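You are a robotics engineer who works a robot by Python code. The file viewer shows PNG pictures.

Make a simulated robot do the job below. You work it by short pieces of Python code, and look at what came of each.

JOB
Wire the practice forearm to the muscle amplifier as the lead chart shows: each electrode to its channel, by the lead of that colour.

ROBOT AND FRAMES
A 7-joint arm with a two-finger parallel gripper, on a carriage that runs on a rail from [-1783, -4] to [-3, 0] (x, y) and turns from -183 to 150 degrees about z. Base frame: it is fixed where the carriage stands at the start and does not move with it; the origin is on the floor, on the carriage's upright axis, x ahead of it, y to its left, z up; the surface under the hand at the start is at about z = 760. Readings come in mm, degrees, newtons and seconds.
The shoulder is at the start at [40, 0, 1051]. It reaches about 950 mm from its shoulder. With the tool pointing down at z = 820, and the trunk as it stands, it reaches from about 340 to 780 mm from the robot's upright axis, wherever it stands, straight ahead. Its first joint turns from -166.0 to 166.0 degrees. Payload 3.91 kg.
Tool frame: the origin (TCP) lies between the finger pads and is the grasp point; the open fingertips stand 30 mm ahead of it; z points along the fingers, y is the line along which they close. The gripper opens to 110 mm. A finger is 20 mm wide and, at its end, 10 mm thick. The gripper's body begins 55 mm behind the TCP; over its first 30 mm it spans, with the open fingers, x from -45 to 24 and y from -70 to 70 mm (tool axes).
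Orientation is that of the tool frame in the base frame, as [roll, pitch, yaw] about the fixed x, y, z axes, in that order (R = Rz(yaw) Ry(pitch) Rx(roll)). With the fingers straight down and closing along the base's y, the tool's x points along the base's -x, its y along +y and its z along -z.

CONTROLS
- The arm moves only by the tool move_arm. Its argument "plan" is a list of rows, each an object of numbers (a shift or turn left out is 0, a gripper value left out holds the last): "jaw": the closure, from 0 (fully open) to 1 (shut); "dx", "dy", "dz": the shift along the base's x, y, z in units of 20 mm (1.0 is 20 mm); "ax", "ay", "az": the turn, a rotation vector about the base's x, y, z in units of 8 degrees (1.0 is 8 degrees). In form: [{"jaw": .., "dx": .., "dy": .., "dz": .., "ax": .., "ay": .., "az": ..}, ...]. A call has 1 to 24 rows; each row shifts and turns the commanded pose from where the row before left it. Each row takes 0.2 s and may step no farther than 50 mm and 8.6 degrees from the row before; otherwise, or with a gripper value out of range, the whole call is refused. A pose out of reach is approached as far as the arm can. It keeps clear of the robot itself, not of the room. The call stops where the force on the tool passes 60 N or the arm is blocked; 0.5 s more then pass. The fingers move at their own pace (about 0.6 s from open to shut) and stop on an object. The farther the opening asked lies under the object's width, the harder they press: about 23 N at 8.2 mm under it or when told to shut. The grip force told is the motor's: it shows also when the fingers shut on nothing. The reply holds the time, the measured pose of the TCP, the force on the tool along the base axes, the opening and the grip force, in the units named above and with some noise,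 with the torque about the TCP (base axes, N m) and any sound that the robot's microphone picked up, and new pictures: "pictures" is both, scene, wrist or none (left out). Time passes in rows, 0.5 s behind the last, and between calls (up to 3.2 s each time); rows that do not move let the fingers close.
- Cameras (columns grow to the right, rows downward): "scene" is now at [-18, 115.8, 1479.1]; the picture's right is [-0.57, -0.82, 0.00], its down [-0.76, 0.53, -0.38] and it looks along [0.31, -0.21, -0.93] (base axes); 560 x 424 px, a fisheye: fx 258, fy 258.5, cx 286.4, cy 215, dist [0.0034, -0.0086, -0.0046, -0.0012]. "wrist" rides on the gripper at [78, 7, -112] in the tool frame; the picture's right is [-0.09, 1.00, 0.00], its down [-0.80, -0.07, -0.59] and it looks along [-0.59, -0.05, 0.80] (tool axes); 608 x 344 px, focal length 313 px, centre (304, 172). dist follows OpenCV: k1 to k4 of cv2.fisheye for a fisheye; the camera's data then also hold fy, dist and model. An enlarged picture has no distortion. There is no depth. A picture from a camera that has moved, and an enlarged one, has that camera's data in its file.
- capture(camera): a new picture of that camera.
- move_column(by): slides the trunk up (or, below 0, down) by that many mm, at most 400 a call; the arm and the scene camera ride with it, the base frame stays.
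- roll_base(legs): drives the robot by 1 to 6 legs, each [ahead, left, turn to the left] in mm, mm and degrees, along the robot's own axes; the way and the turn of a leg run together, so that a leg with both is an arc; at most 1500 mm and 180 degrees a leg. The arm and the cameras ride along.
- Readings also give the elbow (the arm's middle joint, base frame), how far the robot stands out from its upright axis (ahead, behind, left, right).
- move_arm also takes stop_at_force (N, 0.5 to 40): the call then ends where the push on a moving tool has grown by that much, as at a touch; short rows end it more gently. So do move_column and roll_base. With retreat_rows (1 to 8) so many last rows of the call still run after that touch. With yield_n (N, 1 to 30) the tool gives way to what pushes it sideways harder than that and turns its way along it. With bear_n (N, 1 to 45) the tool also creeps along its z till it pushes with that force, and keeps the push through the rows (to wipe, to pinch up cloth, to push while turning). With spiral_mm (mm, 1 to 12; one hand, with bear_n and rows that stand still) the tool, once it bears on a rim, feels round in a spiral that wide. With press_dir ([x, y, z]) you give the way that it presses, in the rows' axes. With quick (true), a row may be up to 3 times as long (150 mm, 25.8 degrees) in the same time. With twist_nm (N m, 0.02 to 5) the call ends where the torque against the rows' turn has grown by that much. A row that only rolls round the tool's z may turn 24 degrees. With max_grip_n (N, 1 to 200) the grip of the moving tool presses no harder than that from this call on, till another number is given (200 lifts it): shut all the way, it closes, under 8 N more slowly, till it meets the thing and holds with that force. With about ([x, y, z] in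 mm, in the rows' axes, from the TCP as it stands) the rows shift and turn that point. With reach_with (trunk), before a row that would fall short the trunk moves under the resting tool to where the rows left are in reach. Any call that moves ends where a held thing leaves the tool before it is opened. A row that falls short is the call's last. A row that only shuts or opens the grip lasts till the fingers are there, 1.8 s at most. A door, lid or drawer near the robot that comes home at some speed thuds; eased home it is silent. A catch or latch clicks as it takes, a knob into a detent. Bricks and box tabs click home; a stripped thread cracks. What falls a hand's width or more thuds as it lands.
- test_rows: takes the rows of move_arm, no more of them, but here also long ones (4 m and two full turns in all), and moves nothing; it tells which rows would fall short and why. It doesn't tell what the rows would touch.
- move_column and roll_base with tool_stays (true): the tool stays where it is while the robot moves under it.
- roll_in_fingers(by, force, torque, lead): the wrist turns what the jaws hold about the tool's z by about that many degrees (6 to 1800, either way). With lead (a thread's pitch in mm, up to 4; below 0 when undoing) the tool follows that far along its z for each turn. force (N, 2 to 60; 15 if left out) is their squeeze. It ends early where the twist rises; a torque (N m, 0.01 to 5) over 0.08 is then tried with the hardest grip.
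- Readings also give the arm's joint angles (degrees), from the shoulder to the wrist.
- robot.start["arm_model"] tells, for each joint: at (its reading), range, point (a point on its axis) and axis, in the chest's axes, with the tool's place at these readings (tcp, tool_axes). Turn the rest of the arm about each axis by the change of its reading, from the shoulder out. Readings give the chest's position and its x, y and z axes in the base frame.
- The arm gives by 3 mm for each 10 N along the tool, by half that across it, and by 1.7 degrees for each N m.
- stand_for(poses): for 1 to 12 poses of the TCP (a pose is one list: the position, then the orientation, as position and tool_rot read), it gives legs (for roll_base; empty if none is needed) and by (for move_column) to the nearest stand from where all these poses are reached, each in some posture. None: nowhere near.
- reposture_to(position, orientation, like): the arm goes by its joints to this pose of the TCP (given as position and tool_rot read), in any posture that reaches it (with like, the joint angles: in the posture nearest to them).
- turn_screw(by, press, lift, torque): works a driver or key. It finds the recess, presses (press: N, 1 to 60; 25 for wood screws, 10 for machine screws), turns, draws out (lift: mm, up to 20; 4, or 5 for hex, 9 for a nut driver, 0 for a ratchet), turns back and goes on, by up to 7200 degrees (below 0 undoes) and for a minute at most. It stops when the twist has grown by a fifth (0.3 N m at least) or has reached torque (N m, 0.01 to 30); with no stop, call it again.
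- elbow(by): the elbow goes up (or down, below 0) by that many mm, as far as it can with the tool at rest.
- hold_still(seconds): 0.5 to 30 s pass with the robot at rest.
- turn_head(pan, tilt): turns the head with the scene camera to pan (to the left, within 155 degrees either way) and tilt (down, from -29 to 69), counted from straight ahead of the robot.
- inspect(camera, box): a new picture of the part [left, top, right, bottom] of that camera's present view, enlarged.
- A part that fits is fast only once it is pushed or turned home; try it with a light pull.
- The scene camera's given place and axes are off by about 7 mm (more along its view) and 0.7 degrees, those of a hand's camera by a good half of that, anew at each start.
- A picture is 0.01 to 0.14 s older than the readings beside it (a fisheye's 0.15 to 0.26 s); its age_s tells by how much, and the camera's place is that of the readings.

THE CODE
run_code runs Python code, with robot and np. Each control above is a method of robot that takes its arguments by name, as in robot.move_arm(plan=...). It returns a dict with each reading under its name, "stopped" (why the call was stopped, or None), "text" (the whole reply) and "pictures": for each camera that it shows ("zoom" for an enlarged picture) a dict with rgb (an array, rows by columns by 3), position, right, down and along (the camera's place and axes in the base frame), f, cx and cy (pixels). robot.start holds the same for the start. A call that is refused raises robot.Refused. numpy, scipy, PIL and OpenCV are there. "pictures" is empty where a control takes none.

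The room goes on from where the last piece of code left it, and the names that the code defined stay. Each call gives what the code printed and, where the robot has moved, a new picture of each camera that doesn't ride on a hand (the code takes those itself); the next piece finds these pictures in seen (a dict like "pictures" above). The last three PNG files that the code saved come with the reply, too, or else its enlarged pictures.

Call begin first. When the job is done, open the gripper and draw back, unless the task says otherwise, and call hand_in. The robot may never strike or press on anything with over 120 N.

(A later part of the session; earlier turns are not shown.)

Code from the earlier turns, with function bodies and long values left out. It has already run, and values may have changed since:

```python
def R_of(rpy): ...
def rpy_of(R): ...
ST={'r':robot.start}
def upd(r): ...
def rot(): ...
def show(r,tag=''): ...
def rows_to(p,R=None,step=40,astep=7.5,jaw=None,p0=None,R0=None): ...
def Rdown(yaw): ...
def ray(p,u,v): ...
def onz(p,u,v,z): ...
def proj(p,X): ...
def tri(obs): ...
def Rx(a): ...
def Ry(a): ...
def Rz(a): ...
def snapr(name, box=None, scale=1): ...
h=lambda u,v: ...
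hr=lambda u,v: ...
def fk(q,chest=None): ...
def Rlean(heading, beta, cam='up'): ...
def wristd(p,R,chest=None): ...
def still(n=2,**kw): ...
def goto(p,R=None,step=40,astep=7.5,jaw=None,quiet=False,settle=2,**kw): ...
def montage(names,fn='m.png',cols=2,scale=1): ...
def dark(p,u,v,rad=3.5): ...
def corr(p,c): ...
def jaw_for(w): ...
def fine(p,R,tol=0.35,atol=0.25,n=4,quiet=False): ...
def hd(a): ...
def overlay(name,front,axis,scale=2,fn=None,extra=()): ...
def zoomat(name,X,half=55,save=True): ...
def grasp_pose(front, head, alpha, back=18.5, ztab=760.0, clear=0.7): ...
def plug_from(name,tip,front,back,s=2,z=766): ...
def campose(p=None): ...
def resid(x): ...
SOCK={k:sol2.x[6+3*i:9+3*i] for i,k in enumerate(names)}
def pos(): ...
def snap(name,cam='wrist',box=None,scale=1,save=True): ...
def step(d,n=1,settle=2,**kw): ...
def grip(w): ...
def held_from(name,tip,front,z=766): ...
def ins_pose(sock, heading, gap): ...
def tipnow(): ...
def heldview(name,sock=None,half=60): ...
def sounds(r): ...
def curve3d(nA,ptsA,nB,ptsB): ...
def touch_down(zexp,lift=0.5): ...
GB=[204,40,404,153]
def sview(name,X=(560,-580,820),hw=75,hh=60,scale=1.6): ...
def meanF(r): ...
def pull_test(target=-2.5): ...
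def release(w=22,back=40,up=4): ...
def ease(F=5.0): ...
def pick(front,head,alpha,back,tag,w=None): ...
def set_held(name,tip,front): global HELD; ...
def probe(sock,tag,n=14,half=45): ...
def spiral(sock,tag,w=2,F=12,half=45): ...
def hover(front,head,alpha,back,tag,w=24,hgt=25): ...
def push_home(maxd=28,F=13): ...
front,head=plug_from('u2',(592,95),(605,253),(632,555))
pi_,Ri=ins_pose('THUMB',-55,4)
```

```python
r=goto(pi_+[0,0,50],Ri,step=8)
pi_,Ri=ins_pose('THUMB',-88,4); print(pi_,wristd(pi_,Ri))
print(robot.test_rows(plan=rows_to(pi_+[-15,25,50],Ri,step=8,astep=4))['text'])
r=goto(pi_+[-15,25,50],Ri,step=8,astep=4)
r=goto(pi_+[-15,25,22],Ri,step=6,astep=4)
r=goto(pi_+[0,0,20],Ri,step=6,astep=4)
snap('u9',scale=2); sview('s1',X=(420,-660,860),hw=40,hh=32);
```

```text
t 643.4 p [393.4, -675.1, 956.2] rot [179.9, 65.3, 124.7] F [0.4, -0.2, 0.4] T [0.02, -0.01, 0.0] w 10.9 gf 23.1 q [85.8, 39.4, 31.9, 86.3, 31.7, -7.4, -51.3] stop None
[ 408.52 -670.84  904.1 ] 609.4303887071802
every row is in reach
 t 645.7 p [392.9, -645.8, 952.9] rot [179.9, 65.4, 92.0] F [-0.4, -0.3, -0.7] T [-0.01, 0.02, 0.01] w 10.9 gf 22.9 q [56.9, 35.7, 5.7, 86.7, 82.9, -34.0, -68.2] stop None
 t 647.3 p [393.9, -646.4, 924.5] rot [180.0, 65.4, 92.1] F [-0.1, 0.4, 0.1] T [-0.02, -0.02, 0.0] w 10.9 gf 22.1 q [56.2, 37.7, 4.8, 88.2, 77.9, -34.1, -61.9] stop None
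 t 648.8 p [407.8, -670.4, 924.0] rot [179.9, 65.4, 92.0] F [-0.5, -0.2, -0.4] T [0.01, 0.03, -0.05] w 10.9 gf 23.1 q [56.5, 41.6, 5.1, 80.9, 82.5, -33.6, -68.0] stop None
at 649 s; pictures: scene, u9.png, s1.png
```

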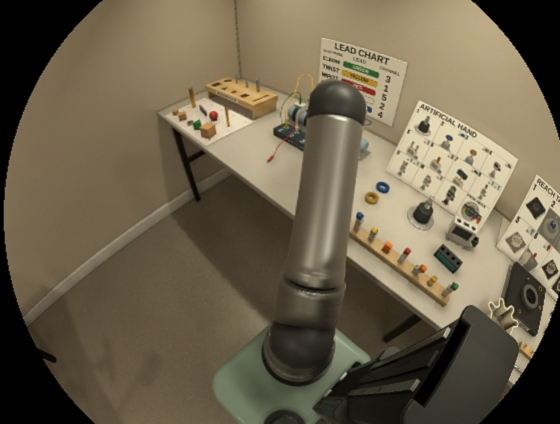

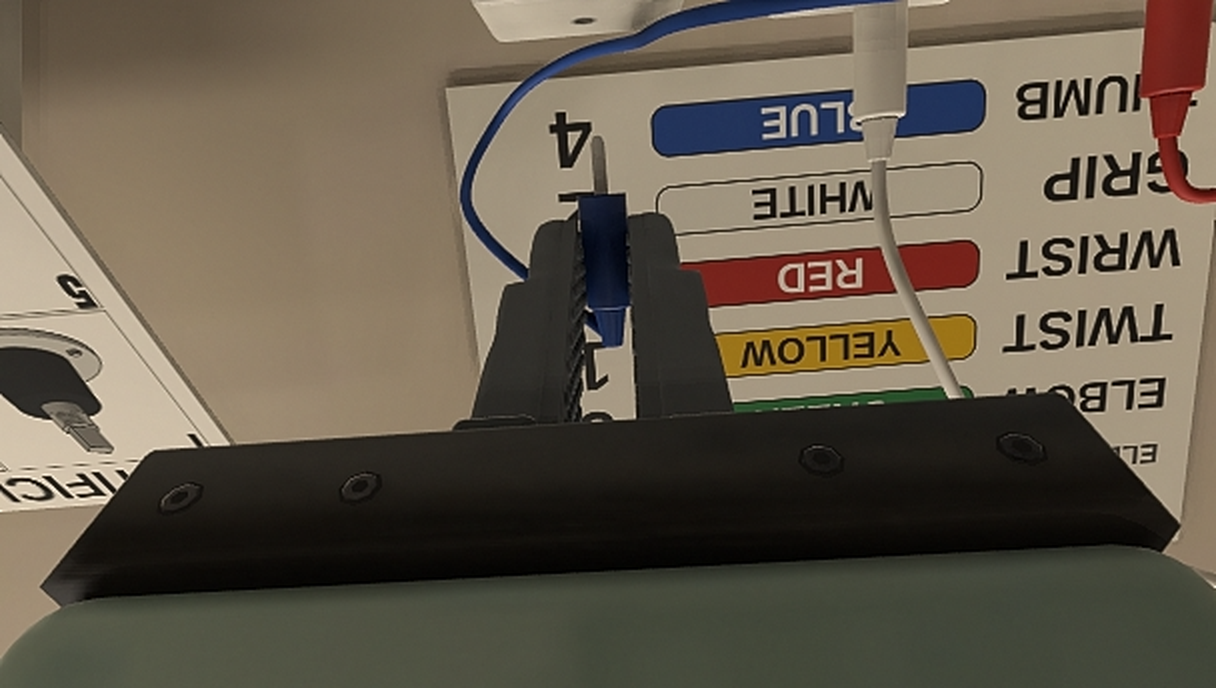

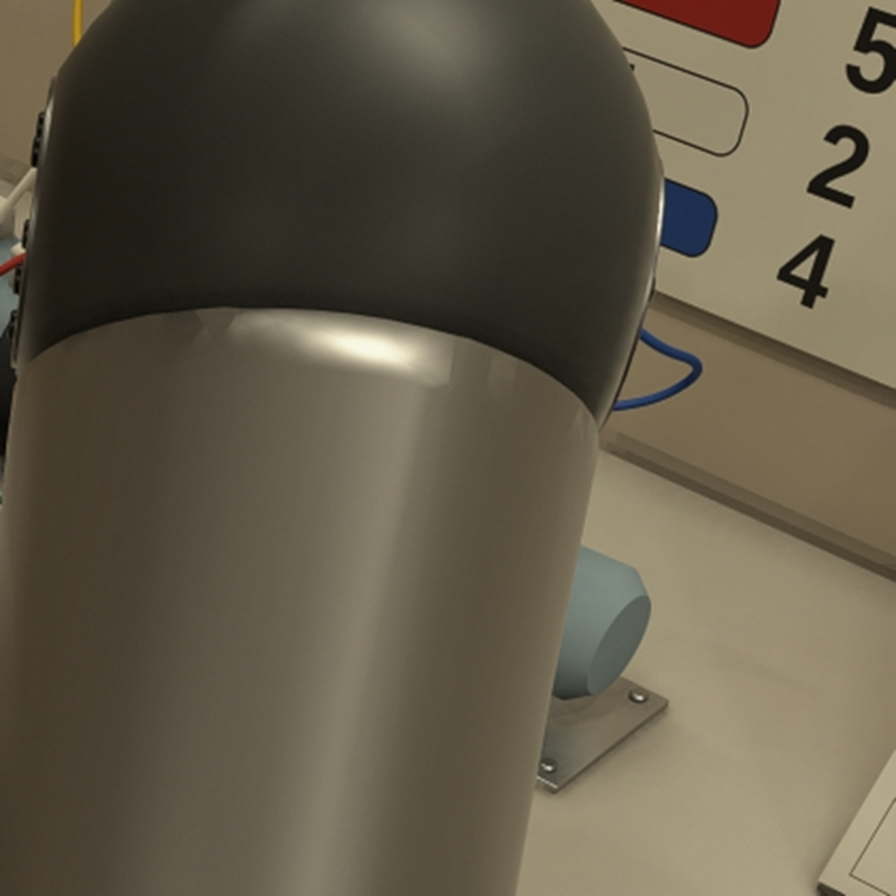

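```python
pi_,Ri=ins_pose('THUMB',-75,4); print(pi_,wristd(pi_,Ri))
r=goto(pi_+[0,0,32],Ri,step=6,astep=4)
r=goto(pi_+[24,-14,32],Ri,step=5,astep=4)
snap('u10',save=False)
r=goto(pi_+[24,-14,7],Ri,step=5,astep=4)
snap('u11',save=False)
r=goto(pi_+[0,0,6],Ri,step=4,astep=4)
snap('u12',save=False)
montage(['u10','u11','u12'],cols=1,scale=1.5)
heldview('u13','THUMB',half=55);
```

```text
[ 402.64 -671.72  904.1 ] 588.368775813459
 t 650.2 p [403.0, -673.6, 935.0] rot [-179.2, 65.1, 105.8] F [0.1, -0.1, -0.5] T [-0.01, -0.03, 0.02] w 10.9 gf 23.2 q [61.2, 38.0, 5.5, 85.5, 65.8, -19.8, -60.2] stop None
 t 651.8 p [428.0, -685.2, 937.7] rot [-179.9, 65.6, 104.6] F [-0.5, 0.2, -0.5] T [-0.04, -0.01, -0.04] w 10.9 gf 22.6 q [58.3, 41.5, 3.8, 79.1, 74.7, -20.0, -67.7] stop None
 t 653.5 p [423.9, -686.1, 911.7] rot [179.1, 65.4, 104.1] F [0.3, 0.1, -0.9] T [-0.02, 0.04, 0.02] w 10.9 gf 22.9 q [59.5, 43.1, 4.9, 80.5, 66.1, -20.3, -59.3] stop None
 t 655.4 p [402.7, -671.3, 910.6] rot [-179.6, 65.4, 105.6] F [0.0, 0.1, -0.2] T [-0.01, -0.03, 0.01] w 10.9 gf 23.2 q [63.0, 40.1, 8.1, 86.7, 57.8, -22.0, -53.2] stop None
at 655 s; pictures: scene, m.png, u13.png
```

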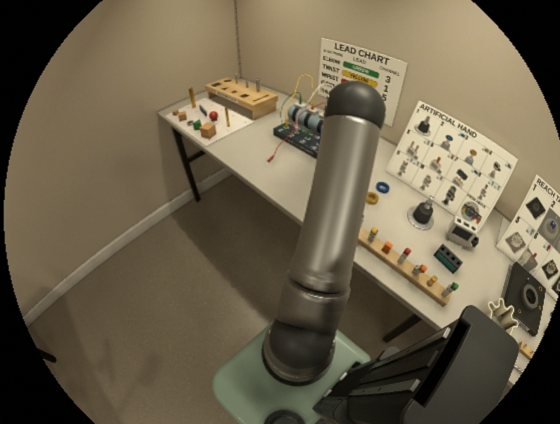

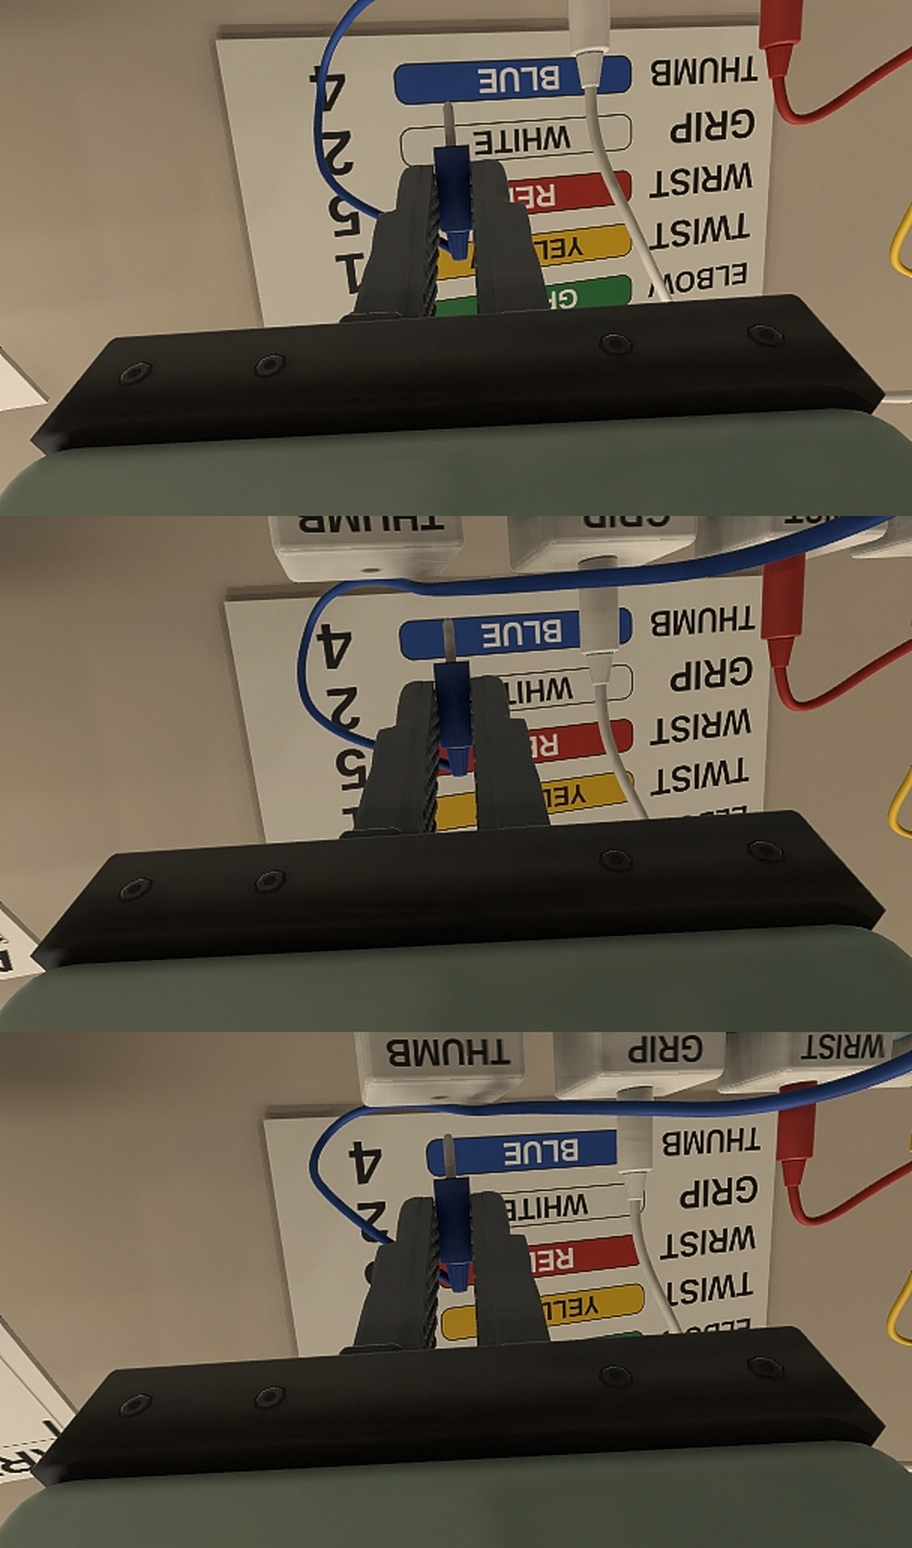

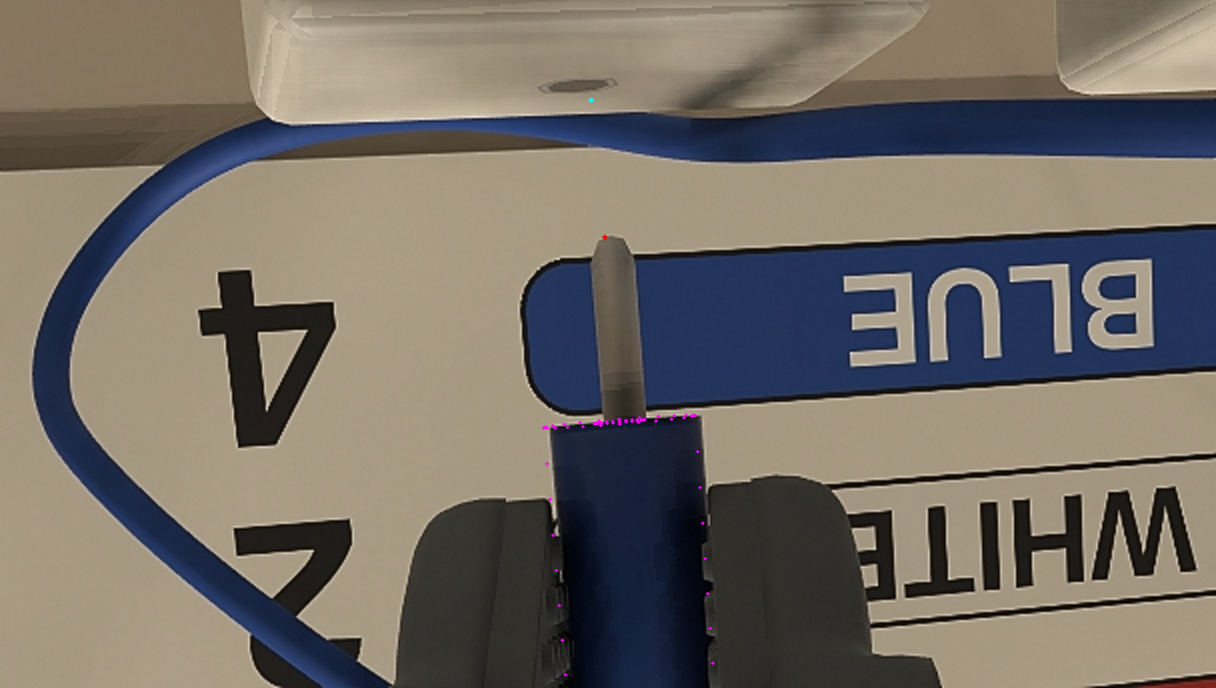

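```python
e=tipnow()-SOCK['THUMB']; print(e, e@hd(-75))
r=step(np.array([0,0,-5.5])-1.55*rot()[:,1]+(1.0-e@hd(-75))*hd(-75),3); e=tipnow()-SOCK['THUMB']; print(e,e@hd(-75))
heldview('u14','THUMB',half=45);
```

```text
[ 0.07 -0.21 10.17] 0.21999283167742043
[-0.19 -0.92  4.22] 0.8408952734960411
at 657 s; pictures: scene, u14.png
```

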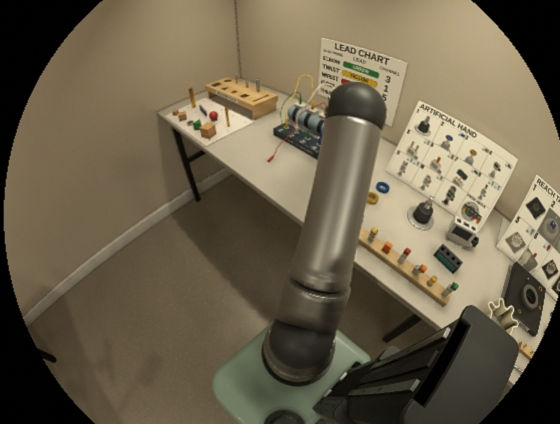

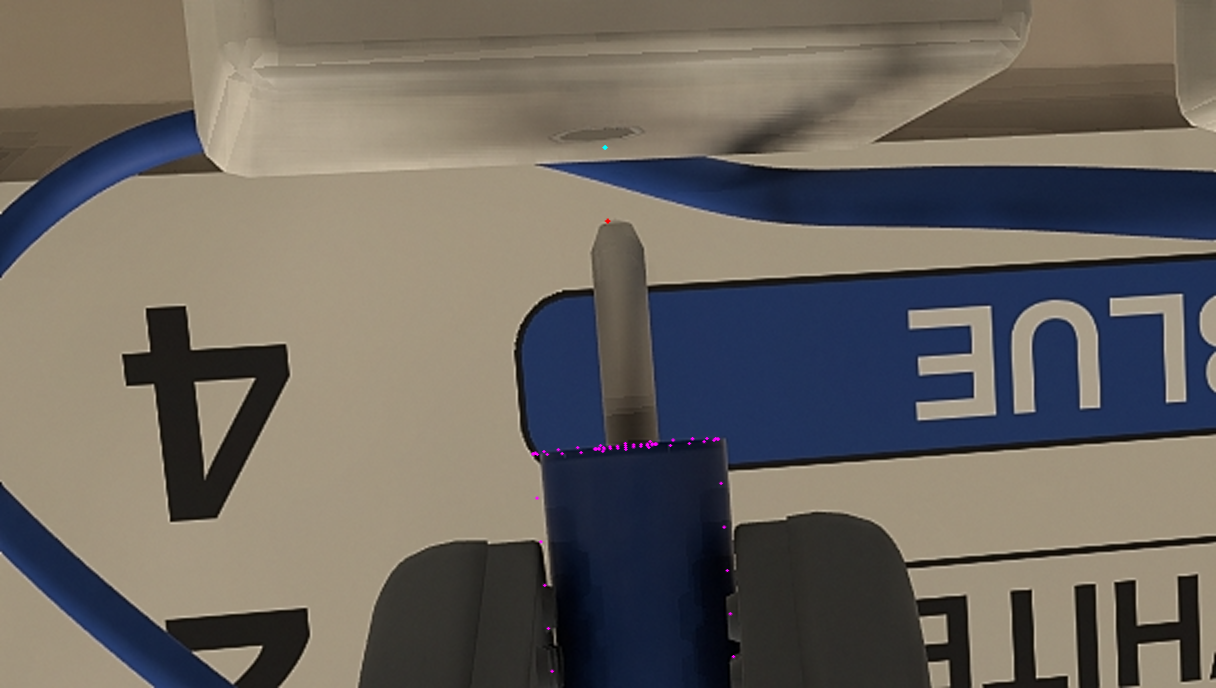

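```python
r=step(np.array([0,0,-1.5])-0.7*rot()[:,1],2); print(tipnow()-SOCK['THUMB'])
probe('THUMB','u15')
```

```text
[-0.08 -0.73  2.71]
 t 660.2 p [401.1, -673.4, 897.0] rot [-179.8, 65.5, 105.5] F [1.3, -1.9, -1.3] T [0.02, -0.02, 0.03] w 10.9 gf 22.9 q [64.0, 41.4, 9.4, 87.2, 53.4, -23.5, -49.4] stop stopped in row 11: the force on the tool changed by as much as was asked; the commanded pose now lies on the row's line, as far along as the tool got
[-0.73 -1.64 -3.53]
at 660 s; pictures: scene, u15.png
```

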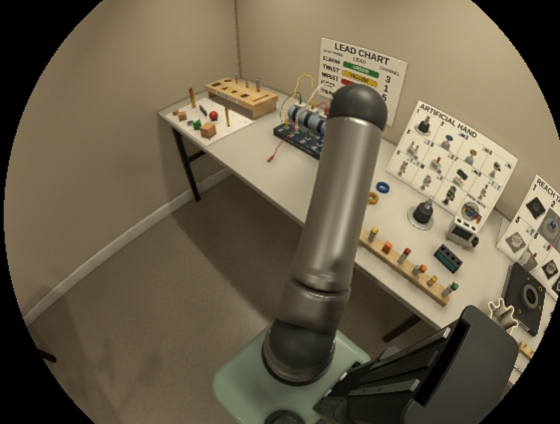

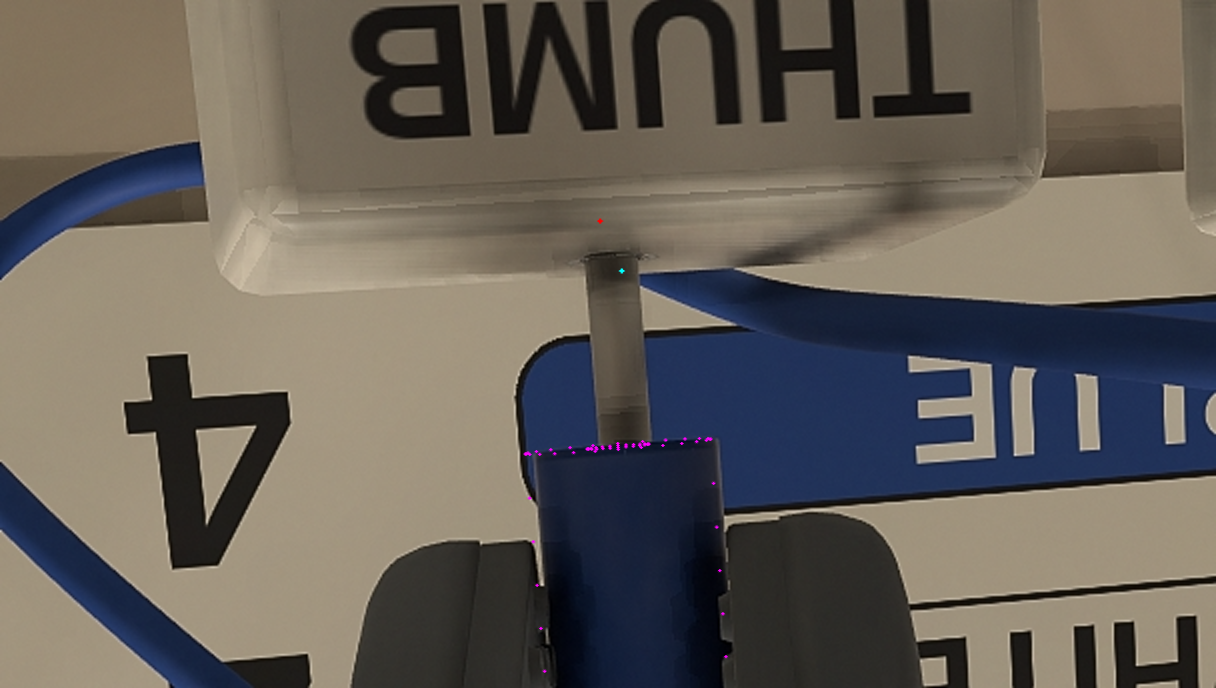

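```python
ok=push_home(maxd=27,F=14); print(ok)
heldview('u16','THUMB',half=45);
```

```text
push -2.3 [ 2.08 -1.9   2.5 ] [] False
  push -5.6 [ 1.53 -1.79  2.06] [] False
  push -6.0 [ 1.65 -1.81  4.22] [] False
  push -7.4 [ 1.09 -3.21  7.1 ] [] False
  push -11.8 [ 1.93 -2.44  6.89] ['heard: snap'] False
  push -12.7 [ 1.97 -1.97  9.86] [] False
  push -12.6 [ 0.44  0.61 15.35] [] False
True
at 674 s; pictures: scene, u16.png
```

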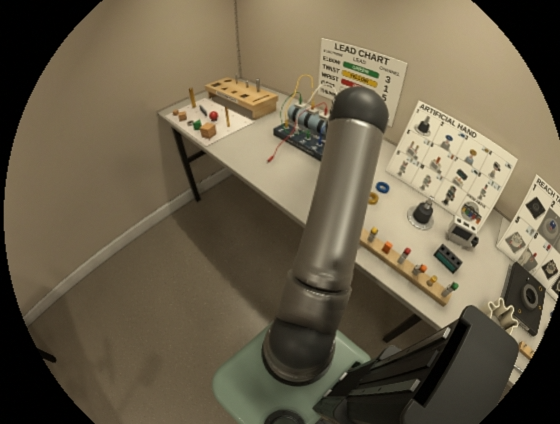

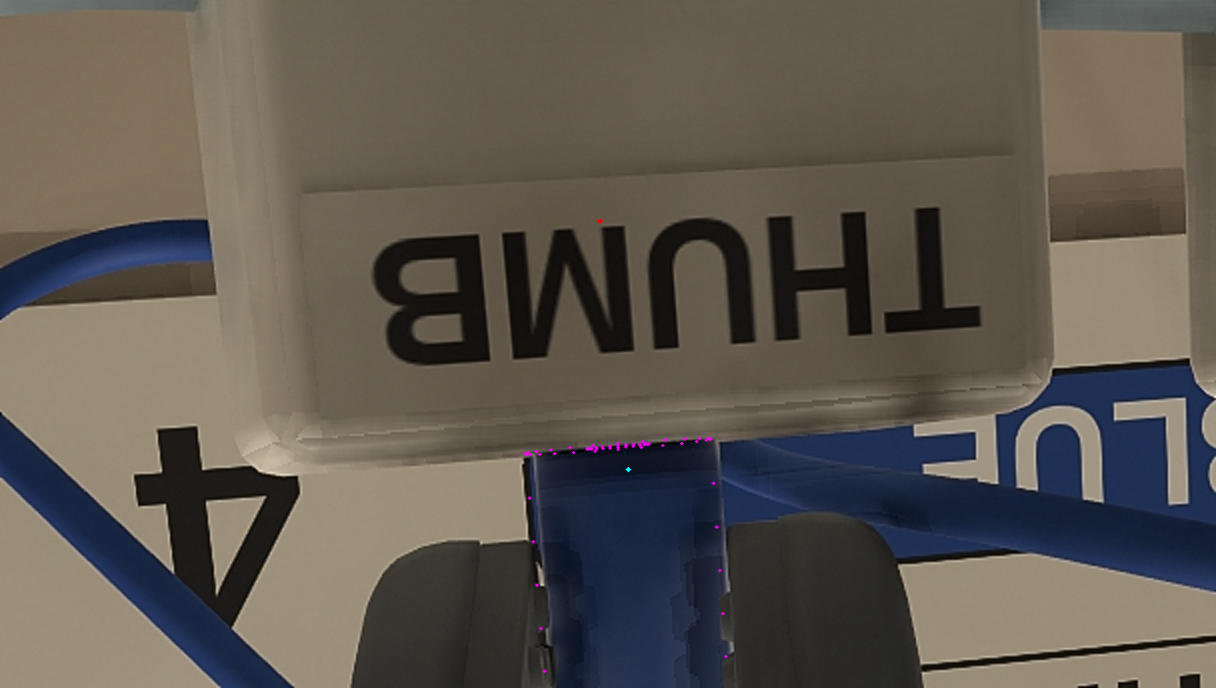

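```python
ease(); release(back=38,up=6)
zoomat('u17',SOCK['THUMB']+[0,0,12],half=35,save=False)
r=goto(pos()+[-20,40,45],rot(),step=10)
r=goto([400,-490,960],Rlean(-65,40,'low'),step=15,astep=5,jaw=0)
snap('u18',save=False)
r=goto([500,-480,900],Rlean(-65,42,'low'),step=15,astep=5)
snap('u19',save=False)
r=goto([610,-470,900],Rlean(-95,42,'low'),step=15,astep=5)
snap('u20',save=False)
montage(['u17','u18'],fn='m1.png')
montage(['u19','u20'],cols=1,scale=1.9)
```

```text
eased to [ 2.08 -2.15  6.93]
grip t 678.1 p [402.3, -673.1, 884.5] rot [180.0, 65.9, 105.5] F [-0.4, -1.4, 0.1] T [0.02, 0.0, -0.01] w 21.8 gf 0.0 q [64.5, 42.4, 10.0, 87.6, 50.3, -24.6, -46.6] stop None
 t 679.8 p [392.1, -639.3, 902.6] rot [-179.4, 65.4, 105.9] F [0.4, -0.9, 0.4] T [0.0, 0.01, -0.01] w 21.8 gf 0.1 q [63.8, 36.7, 10.0, 94.9, 50.5, -25.9, -45.4] stop None
['mean force: [-0.18, 0.19, -0.02]']
 t 681.7 p [372.6, -597.9, 947.4] rot [-179.5, 65.4, 105.9] F [0.0, 0.1, 0.1] T [0.01, 0.04, 0.02] w 21.8 gf 0.1 q [62.9, 27.1, 8.8, 103.0, 53.6, -24.5, -46.6] stop None
 t 684.0 p [399.0, -490.1, 959.2] rot [180.0, 39.8, 114.6] F [0.7, 0.3, -0.5] T [-0.04, 0.02, 0.03] w 109.4 gf 0.1 q [72.9, 19.0, 27.3, 102.8, 136.5, -27.1, -131.2] stop None
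 t 686.1 p [500.5, -482.1, 898.8] rot [-179.8, 41.9, 115.1] F [-0.2, -0.4, 0.4] T [-0.01, -0.01, 0.02] w 109.4 gf 0.1 q [54.9, 30.6, 18.2, 95.1, 119.2, -27.8, -108.8] stop None
 t 688.5 p [608.5, -470.4, 901.7] rot [179.7, 42.1, 85.2] F [-0.1, 1.0, -0.9] T [0.01, 0.0, 0.0] w 109.4 gf 0.1 q [36.7, 50.6, 14.0, 58.0, 124.2, -63.9, -92.3] stop None
at 689 s; pictures: scene, m1.png, m.png
```

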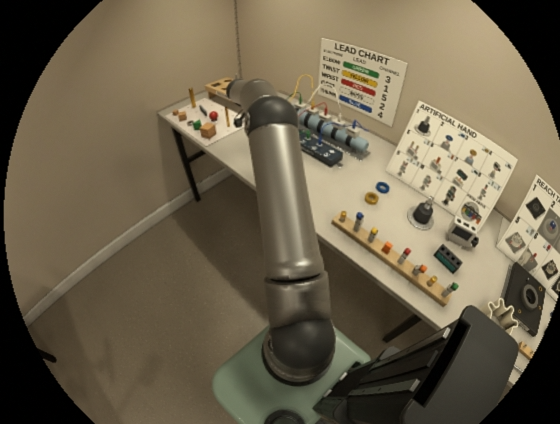

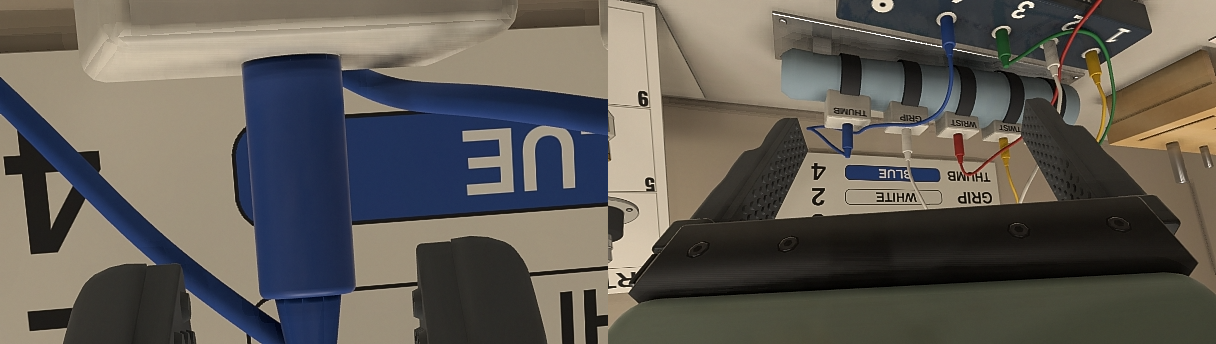

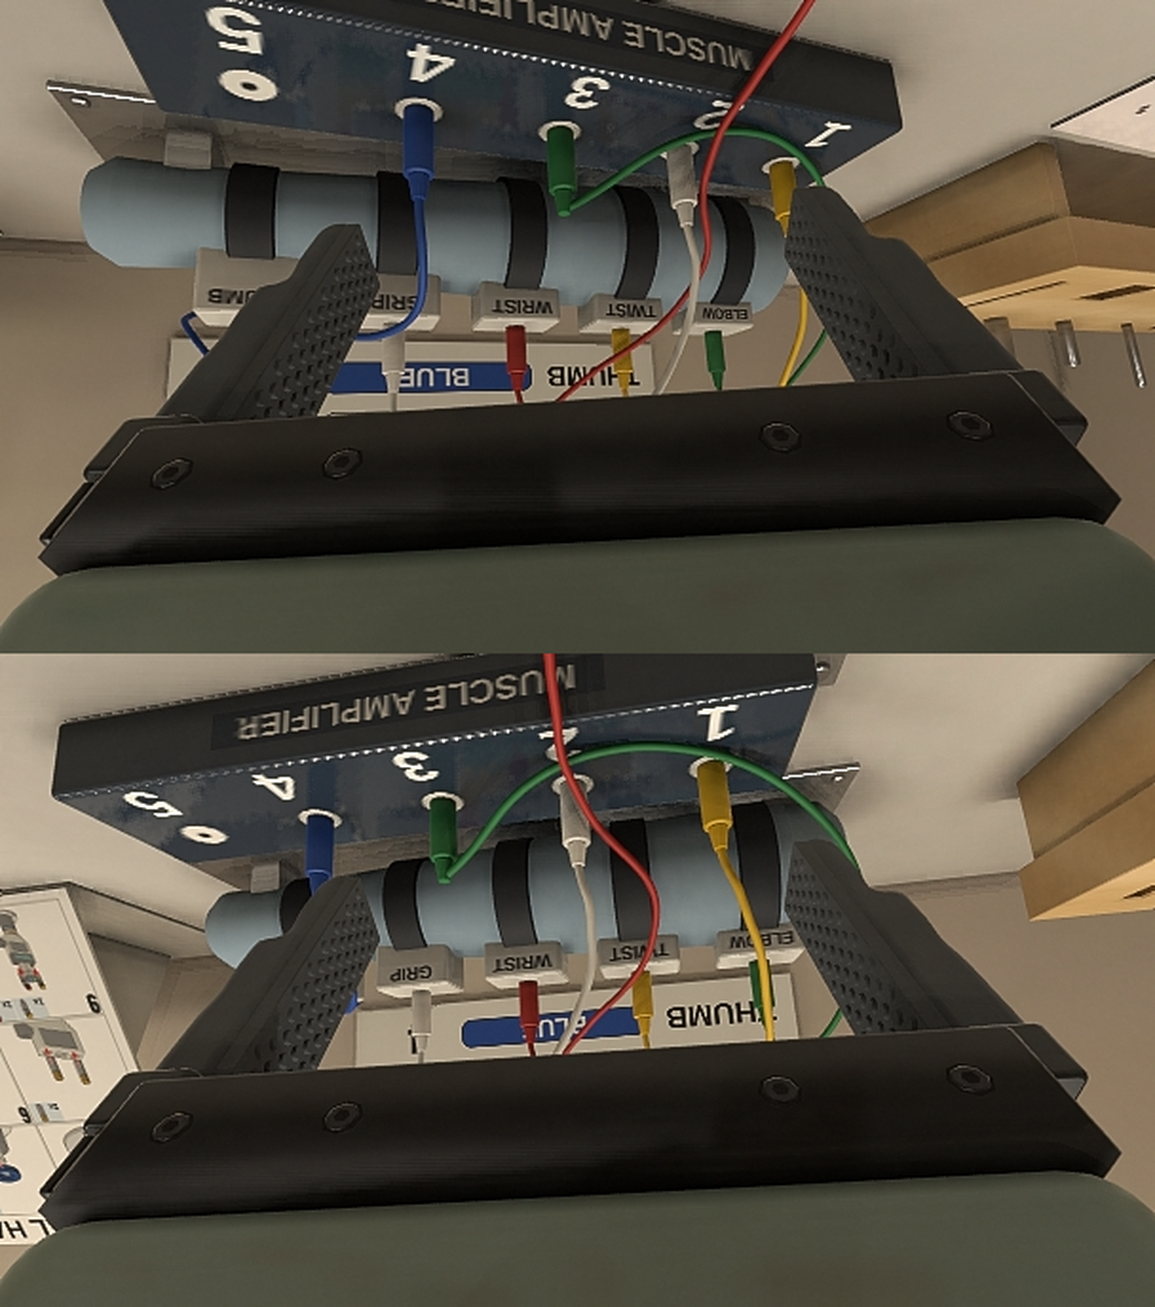

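```python
r=goto([560,-380,1000],Rlean(-80,45,'low'),step=20,astep=6)
r=goto([480,-250,1130],Rlean(-50,50,'low'),step=25,astep=6,jaw=jaw_for(40))
Rt=Rlean(-50,40,'low')
try:
    r=upd(robot.reposture_to(position=[480,-250,1130],orientation=[float(x) for x in rpy_of(Rt)],like=[25,0,0,95,-25,45,35])); show(r)
except robot.Refused as e: print('refused',e)
```

```text
t 690.7 p [560.4, -378.9, 1000.5] rot [179.9, 45.0, 99.7] F [-0.2, 0.3, -0.6] T [0.02, -0.01, -0.02] w 109.4 gf 0.1 q [38.4, 26.9, 18.4, 84.8, 122.6, -55.7, -95.0] stop None
 t 692.8 p [480.9, -251.1, 1127.8] rot [-179.8, 50.0, 130.1] F [0.0, 0.3, 0.3] T [0.0, 0.0, 0.0] w 40.4 gf 0.1 q [45.3, -5.6, 22.4, 106.7, 147.1, -36.8, -133.0] stop None
 t 697.2 p [479.9, -251.0, 1129.8] rot [-179.9, 39.8, 130.0] F [-0.7, -0.4, 0.2] T [-0.02, -0.02, 0.0] w 40.4 gf 0.0 q [30.6, -2.2, 7.6, 99.0, -22.5, 48.8, 36.7] stop None
at 697 s; pictures: scene
```

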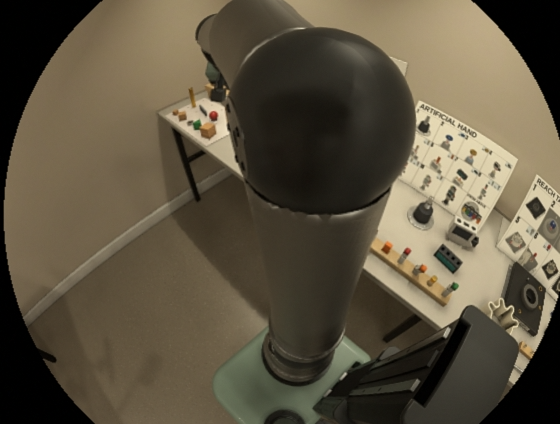

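```python
r=goto([540,-330,980],Rlean(-90,5,'low'),step=25,astep=6)
r=goto([575,-385,890],Rlean(85,3,'up'),step=20,astep=6)
snap('v1',scale=2);
```

```text
t 699.7 p [539.2, -329.9, 979.1] rot [-180.0, 5.0, 89.8] F [-0.2, 0.5, 1.3] T [-0.02, 0.04, 0.01] w 40.4 gf 0.0 q [31.7, 31.3, -0.3, 69.9, -4.2, 76.2, 59.0] stop None
 t 701.5 p [574.6, -385.3, 888.8] rot [179.7, -2.9, 85.4] F [0.1, 0.5, -0.9] T [-0.01, -0.01, 0.0] w 40.4 gf 0.0 q [36.8, 47.4, 0.4, 56.1, 2.3, 77.7, 57.6] stop None
at 702 s; pictures: scene, v1.png
```

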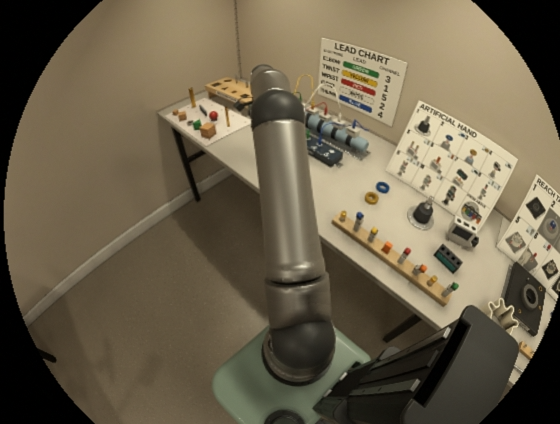

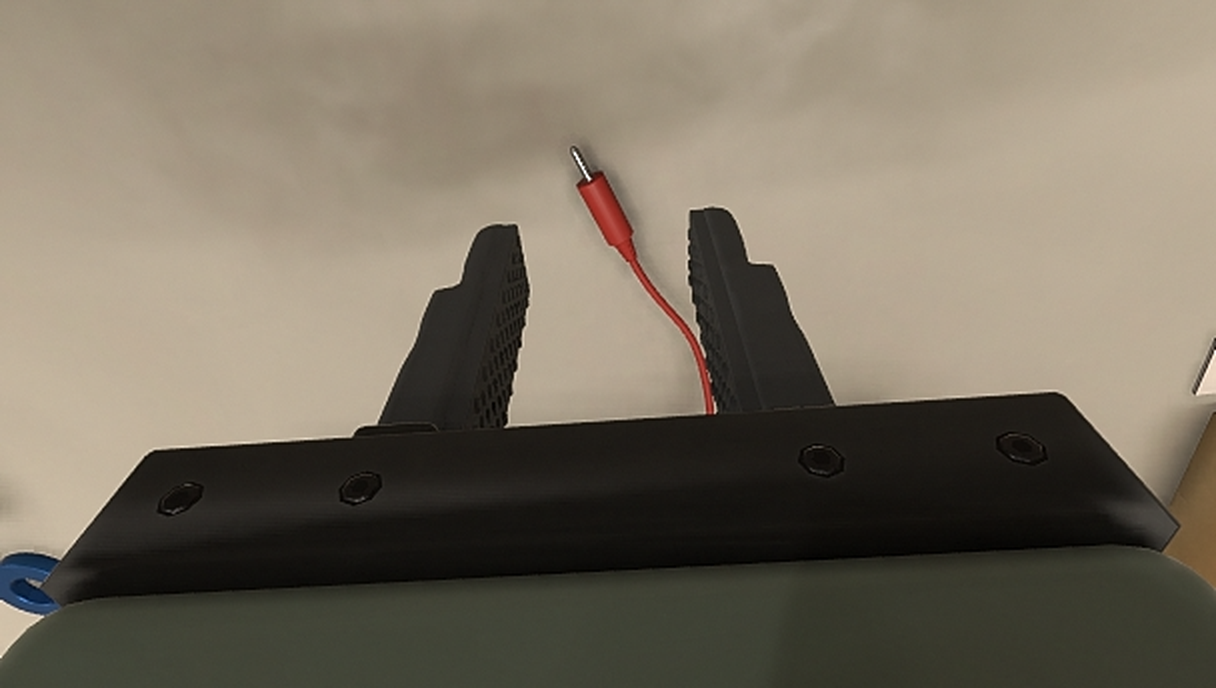

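```python
front,head=plug_from('v1',(573,146),(590,181),(620,238))
for al in (15,20,24,27,30,33):
    pg,Rg=grasp_pose(front,head,al,back=19.5)
    print(al,pg,round(wristd(pg,Rg),1),round(wristd(pg,Rg,[0,0,975]),1),round(wristd(pg+[0,0,25],Rg,[0,0,975]),1))
```

```text
front [ 567.44 -396.54  766.  ] head 106.3 pin 14.9 body 26.8
15 [ 574.89 -422.03  792.27] 728.9 725.4 726.3
20 [ 574.93 -422.15  792.31] 742.8 739.8 740.5
24 [ 575.11 -422.78  792.17] 754.0 751.5 752.1
27 [ 575.32 -423.47  791.97] 762.5 760.4 760.8
30 [ 575.55 -424.28  791.68] 770.8 769.2 769.4
33 [ 575.81 -425.15  791.31] 779.0 777.9 777.9
at 702 s; pictures: none, as the robot has not moved
```

```python
hover(front,head,10,15,'v2',w=26)
```

```text
grasp [ 572.98 -415.49  791.98] wrist 709.222251649154
 t 703.4 p [572.3, -416.9, 817.0] rot [180.0, -10.1, 106.2] F [-0.2, 0.1, 0.2] T [-0.05, 0.01, -0.02] w 26.4 gf 0.1 q [41.6, 59.7, 5.1, 44.9, 1.4, 83.8, 34.8] stop None
at 703 s; pictures: scene, v2.png
```

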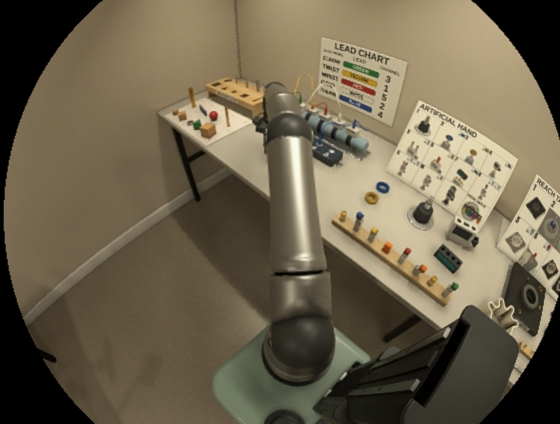

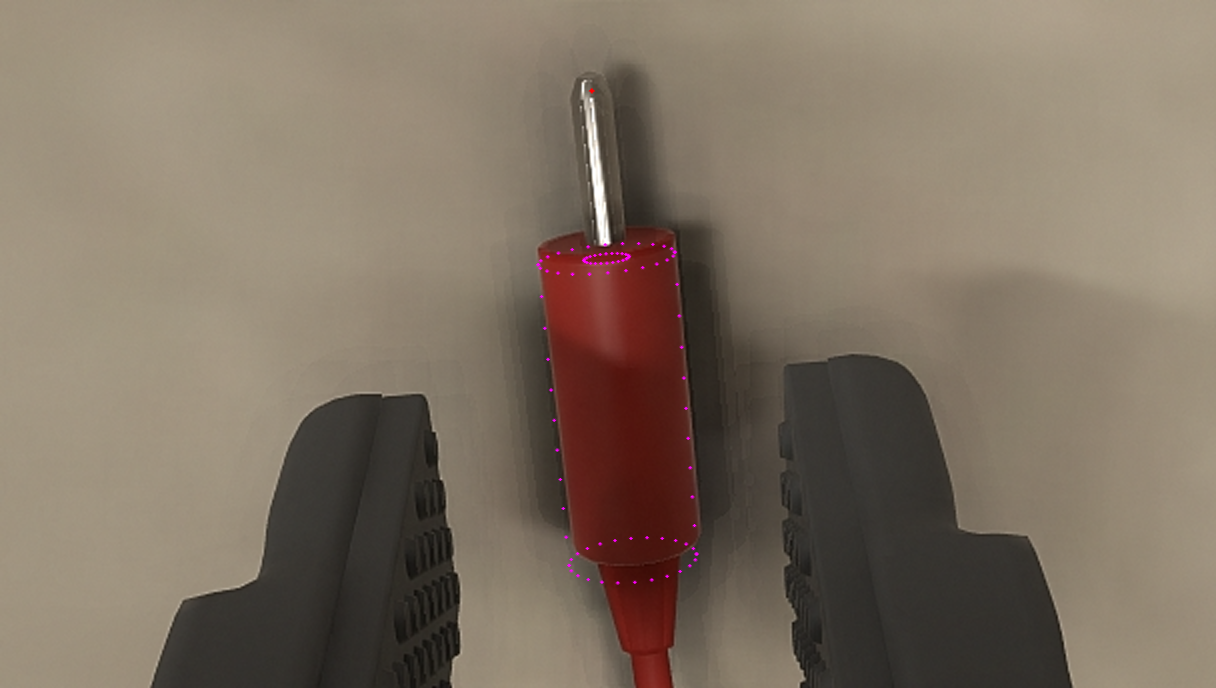

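```python
front,head=plug_from('v2',(588,73),(607,245),(637,543))
pg,Rg=grasp_pose(front,head,10,back=15)
r=goto(pg+[0,0,13],Rg,step=8,quiet=True)
touch_down(pg[2]-0.5,lift=0.6); grip(0)
r=step([0,0,3],2)
tail=front-38*hd(head); p0=pos(); R0=rot(); dyaw=66-head
for k in range(1,5):
    Q=Rz(dyaw*k/4); t=tail+Q@(p0-tail)+np.array([-5,0,0])*k/4
    r=goto(t,Q@R0,step=5,astep=4,quiet=True,settle=0 if k<4 else 2)
show(r)
r=upd(robot.move_arm(plan=[{'dz':-0.04}]*8,stop_at_force=2.8)); show(r)
r=step([0,0,0.4],1)
grip(26)
r=step([0,0,25],5)
snap('v3',scale=2);
```

```text
front [ 567.24 -395.39  766.  ] head 107.3 pin 14.3 body 27.5
touch at 0.6 from expected; F [0.1, -0.1, 1.1] True
grip t 709.0 p [573.4, -413.4, 791.1] rot [-179.6, -9.8, 107.1] F [0.8, 0.5, 0.3] T [-0.02, 0.01, -0.03] w 10.6 gf 22.8 q [41.3, 60.9, 4.9, 46.4, 1.1, 81.1, 34.2] stop None
 t 713.9 p [580.6, -415.7, 795.7] rot [-179.5, -9.9, 65.7] F [0.5, 0.1, 0.6] T [0.0, 0.0, 0.0] w 10.6 gf 23.0 q [39.8, 57.5, -1.2, 52.2, 10.7, 73.8, 70.4] stop None
 t 715.7 p [581.3, -415.9, 791.6] rot [-179.5, -9.8, 65.8] F [-0.7, 0.4, 1.1] T [0.04, 0.0, 0.03] w 10.6 gf 22.7 q [39.8, 57.9, -1.2, 52.4, 10.7, 73.3, 70.2] stop None
grip t 717.4 p [581.0, -415.9, 791.7] rot [-179.6, -9.8, 65.8] F [-0.3, 0.1, 2.3] T [0.0, -0.02, -0.01] w 25.7 gf 0.0 q [39.9, 57.8, -1.2, 52.6, 10.7, 73.2, 70.2] stop None
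at 719 s; pictures: scene, v3.png
```

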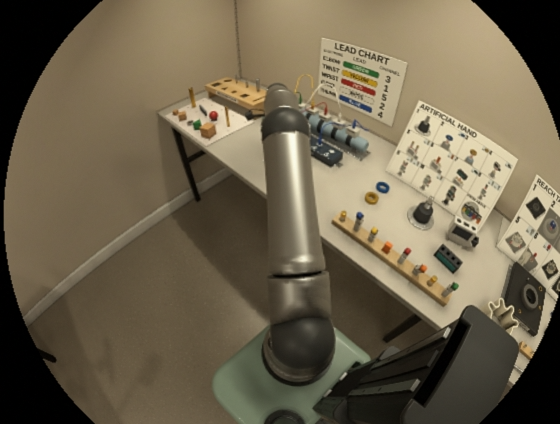

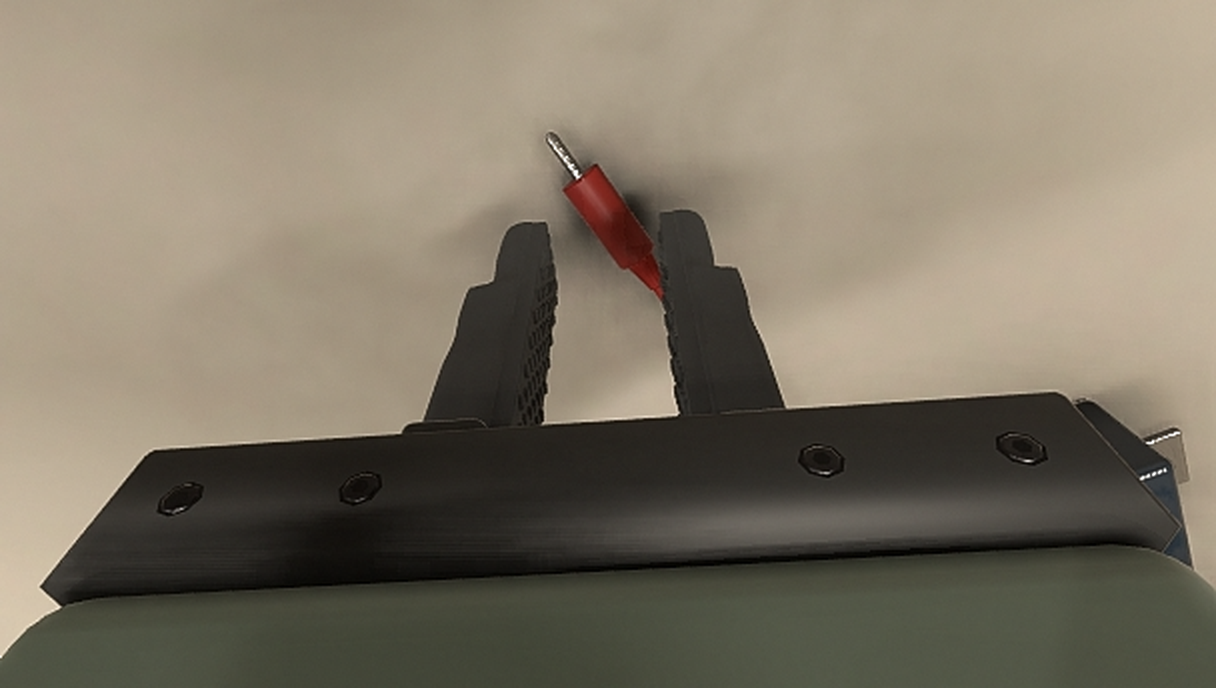

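```python
front,head=plug_from('v3',(549,132),(581,177),(638,257))
hover(front,head,10,16,'v4',w=26)
```

```text
front [ 584.13 -394.84  766.  ] head 96.3 pin 14.3 body 27.8
grasp [ 586.4  -415.46  791.98] wrist 715.5917381908997
 t 720.8 p [586.0, -413.9, 814.9] rot [-180.0, -10.0, 96.5] F [0.1, -0.6, -0.3] T [0.03, -0.03, -0.02] w 25.6 gf 0.0 q [40.1, 61.4, 2.5, 41.4, 4.7, 84.5, 43.8] stop None
at 721 s; pictures: scene, v4.png
```

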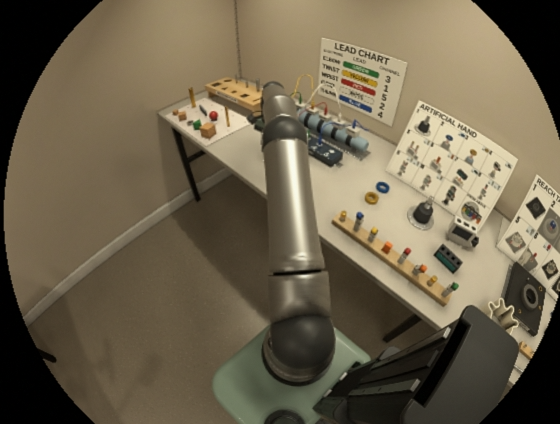

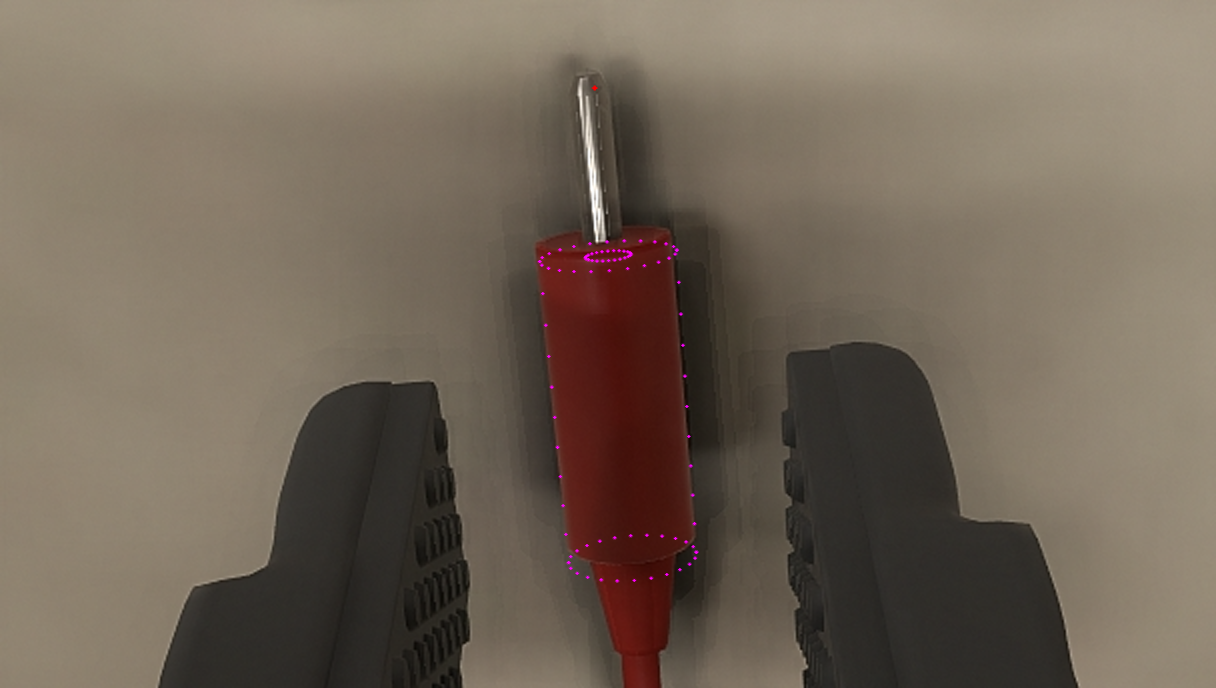

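```python
front,head=plug_from('v4',(587,72),(603,242),(630,542))
pg,Rg=grasp_pose(front,head,10,back=16)
r=goto(pg+[0,0,13],Rg,step=8,quiet=True)
touch_down(pg[2]-0.5,lift=0.6); grip(0)
r=step([0,0,3],2)
tail=front-38*hd(head); dyaw=58-head; R0=Rg; p0=pg+[0,0,3]
for k in range(1,5):
    Q=Rz(dyaw*k/4); t=tail+Q@(p0-tail)+np.array([-10,0,0])*k/4
    r=goto(t,Q@R0,step=5,astep=4,quiet=True,settle=0 if k<4 else 2)
front2=tail+Q@(front-tail)+[-10,0,0]; head2=58
r=step([0,0,792.3-pos()[2]],3); show(r)
snap('v5',box=GB,save=False)
grip(14.5)
snap('v6',box=GB,save=False)
for al in (17,24,32):
    pg,Rg=grasp_pose(front2,head2,al,back=16+(al-10)*4/22,clear=1.5)
    r=goto(pg,Rg,step=3,astep=2.5,quiet=True,settle=1)
show(r); print(wristd(pg,Rg))
snap('v7',box=GB,save=False); snap('v8',save=False)
montage(['v5','v6','v7','v8'])
```

```text
front [ 583.64 -393.67  766.  ] head 96.9 pin 14.1 body 27.7
touch at 0.1 from expected; F [-0.7, 0.6, 0.6] True
grip t 726.5 p [585.8, -415.2, 790.5] rot [-179.9, -10.0, 96.4] F [-0.4, 0.2, 1.0] T [0.02, -0.01, 0.01] w 10.9 gf 22.8 q [40.2, 62.6, 2.4, 42.9, 4.8, 81.8, 43.5] stop None
 t 732.8 p [587.2, -418.4, 791.6] rot [-180.0, -9.8, 58.2] F [0.0, -0.2, -0.6] T [-0.02, 0.02, -0.03] w 10.9 gf 23.1 q [38.8, 57.9, -3.4, 52.3, 13.2, 71.8, 76.9] stop None
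grip t 733.6 p [587.2, -418.4, 791.6] rot [-180.0, -9.8, 58.2] F [-0.2, -0.2, 0.6] T [-0.02, 0.02, 0.0] w 14.8 gf 0.2 q [38.8, 57.9, -3.4, 52.3, 13.2, 71.8, 76.9] stop None
 t 737.3 p [582.6, -425.5, 790.7] rot [180.0, -32.1, 58.2] F [-0.8, 0.0, 0.5] T [0.01, 0.03, -0.02] w 14.8 gf 0.2 q [49.3, 63.4, 6.5, 46.2, 25.6, 80.1, 69.2] stop None
710.0370066700505
at 737 s; pictures: scene, m.png
```

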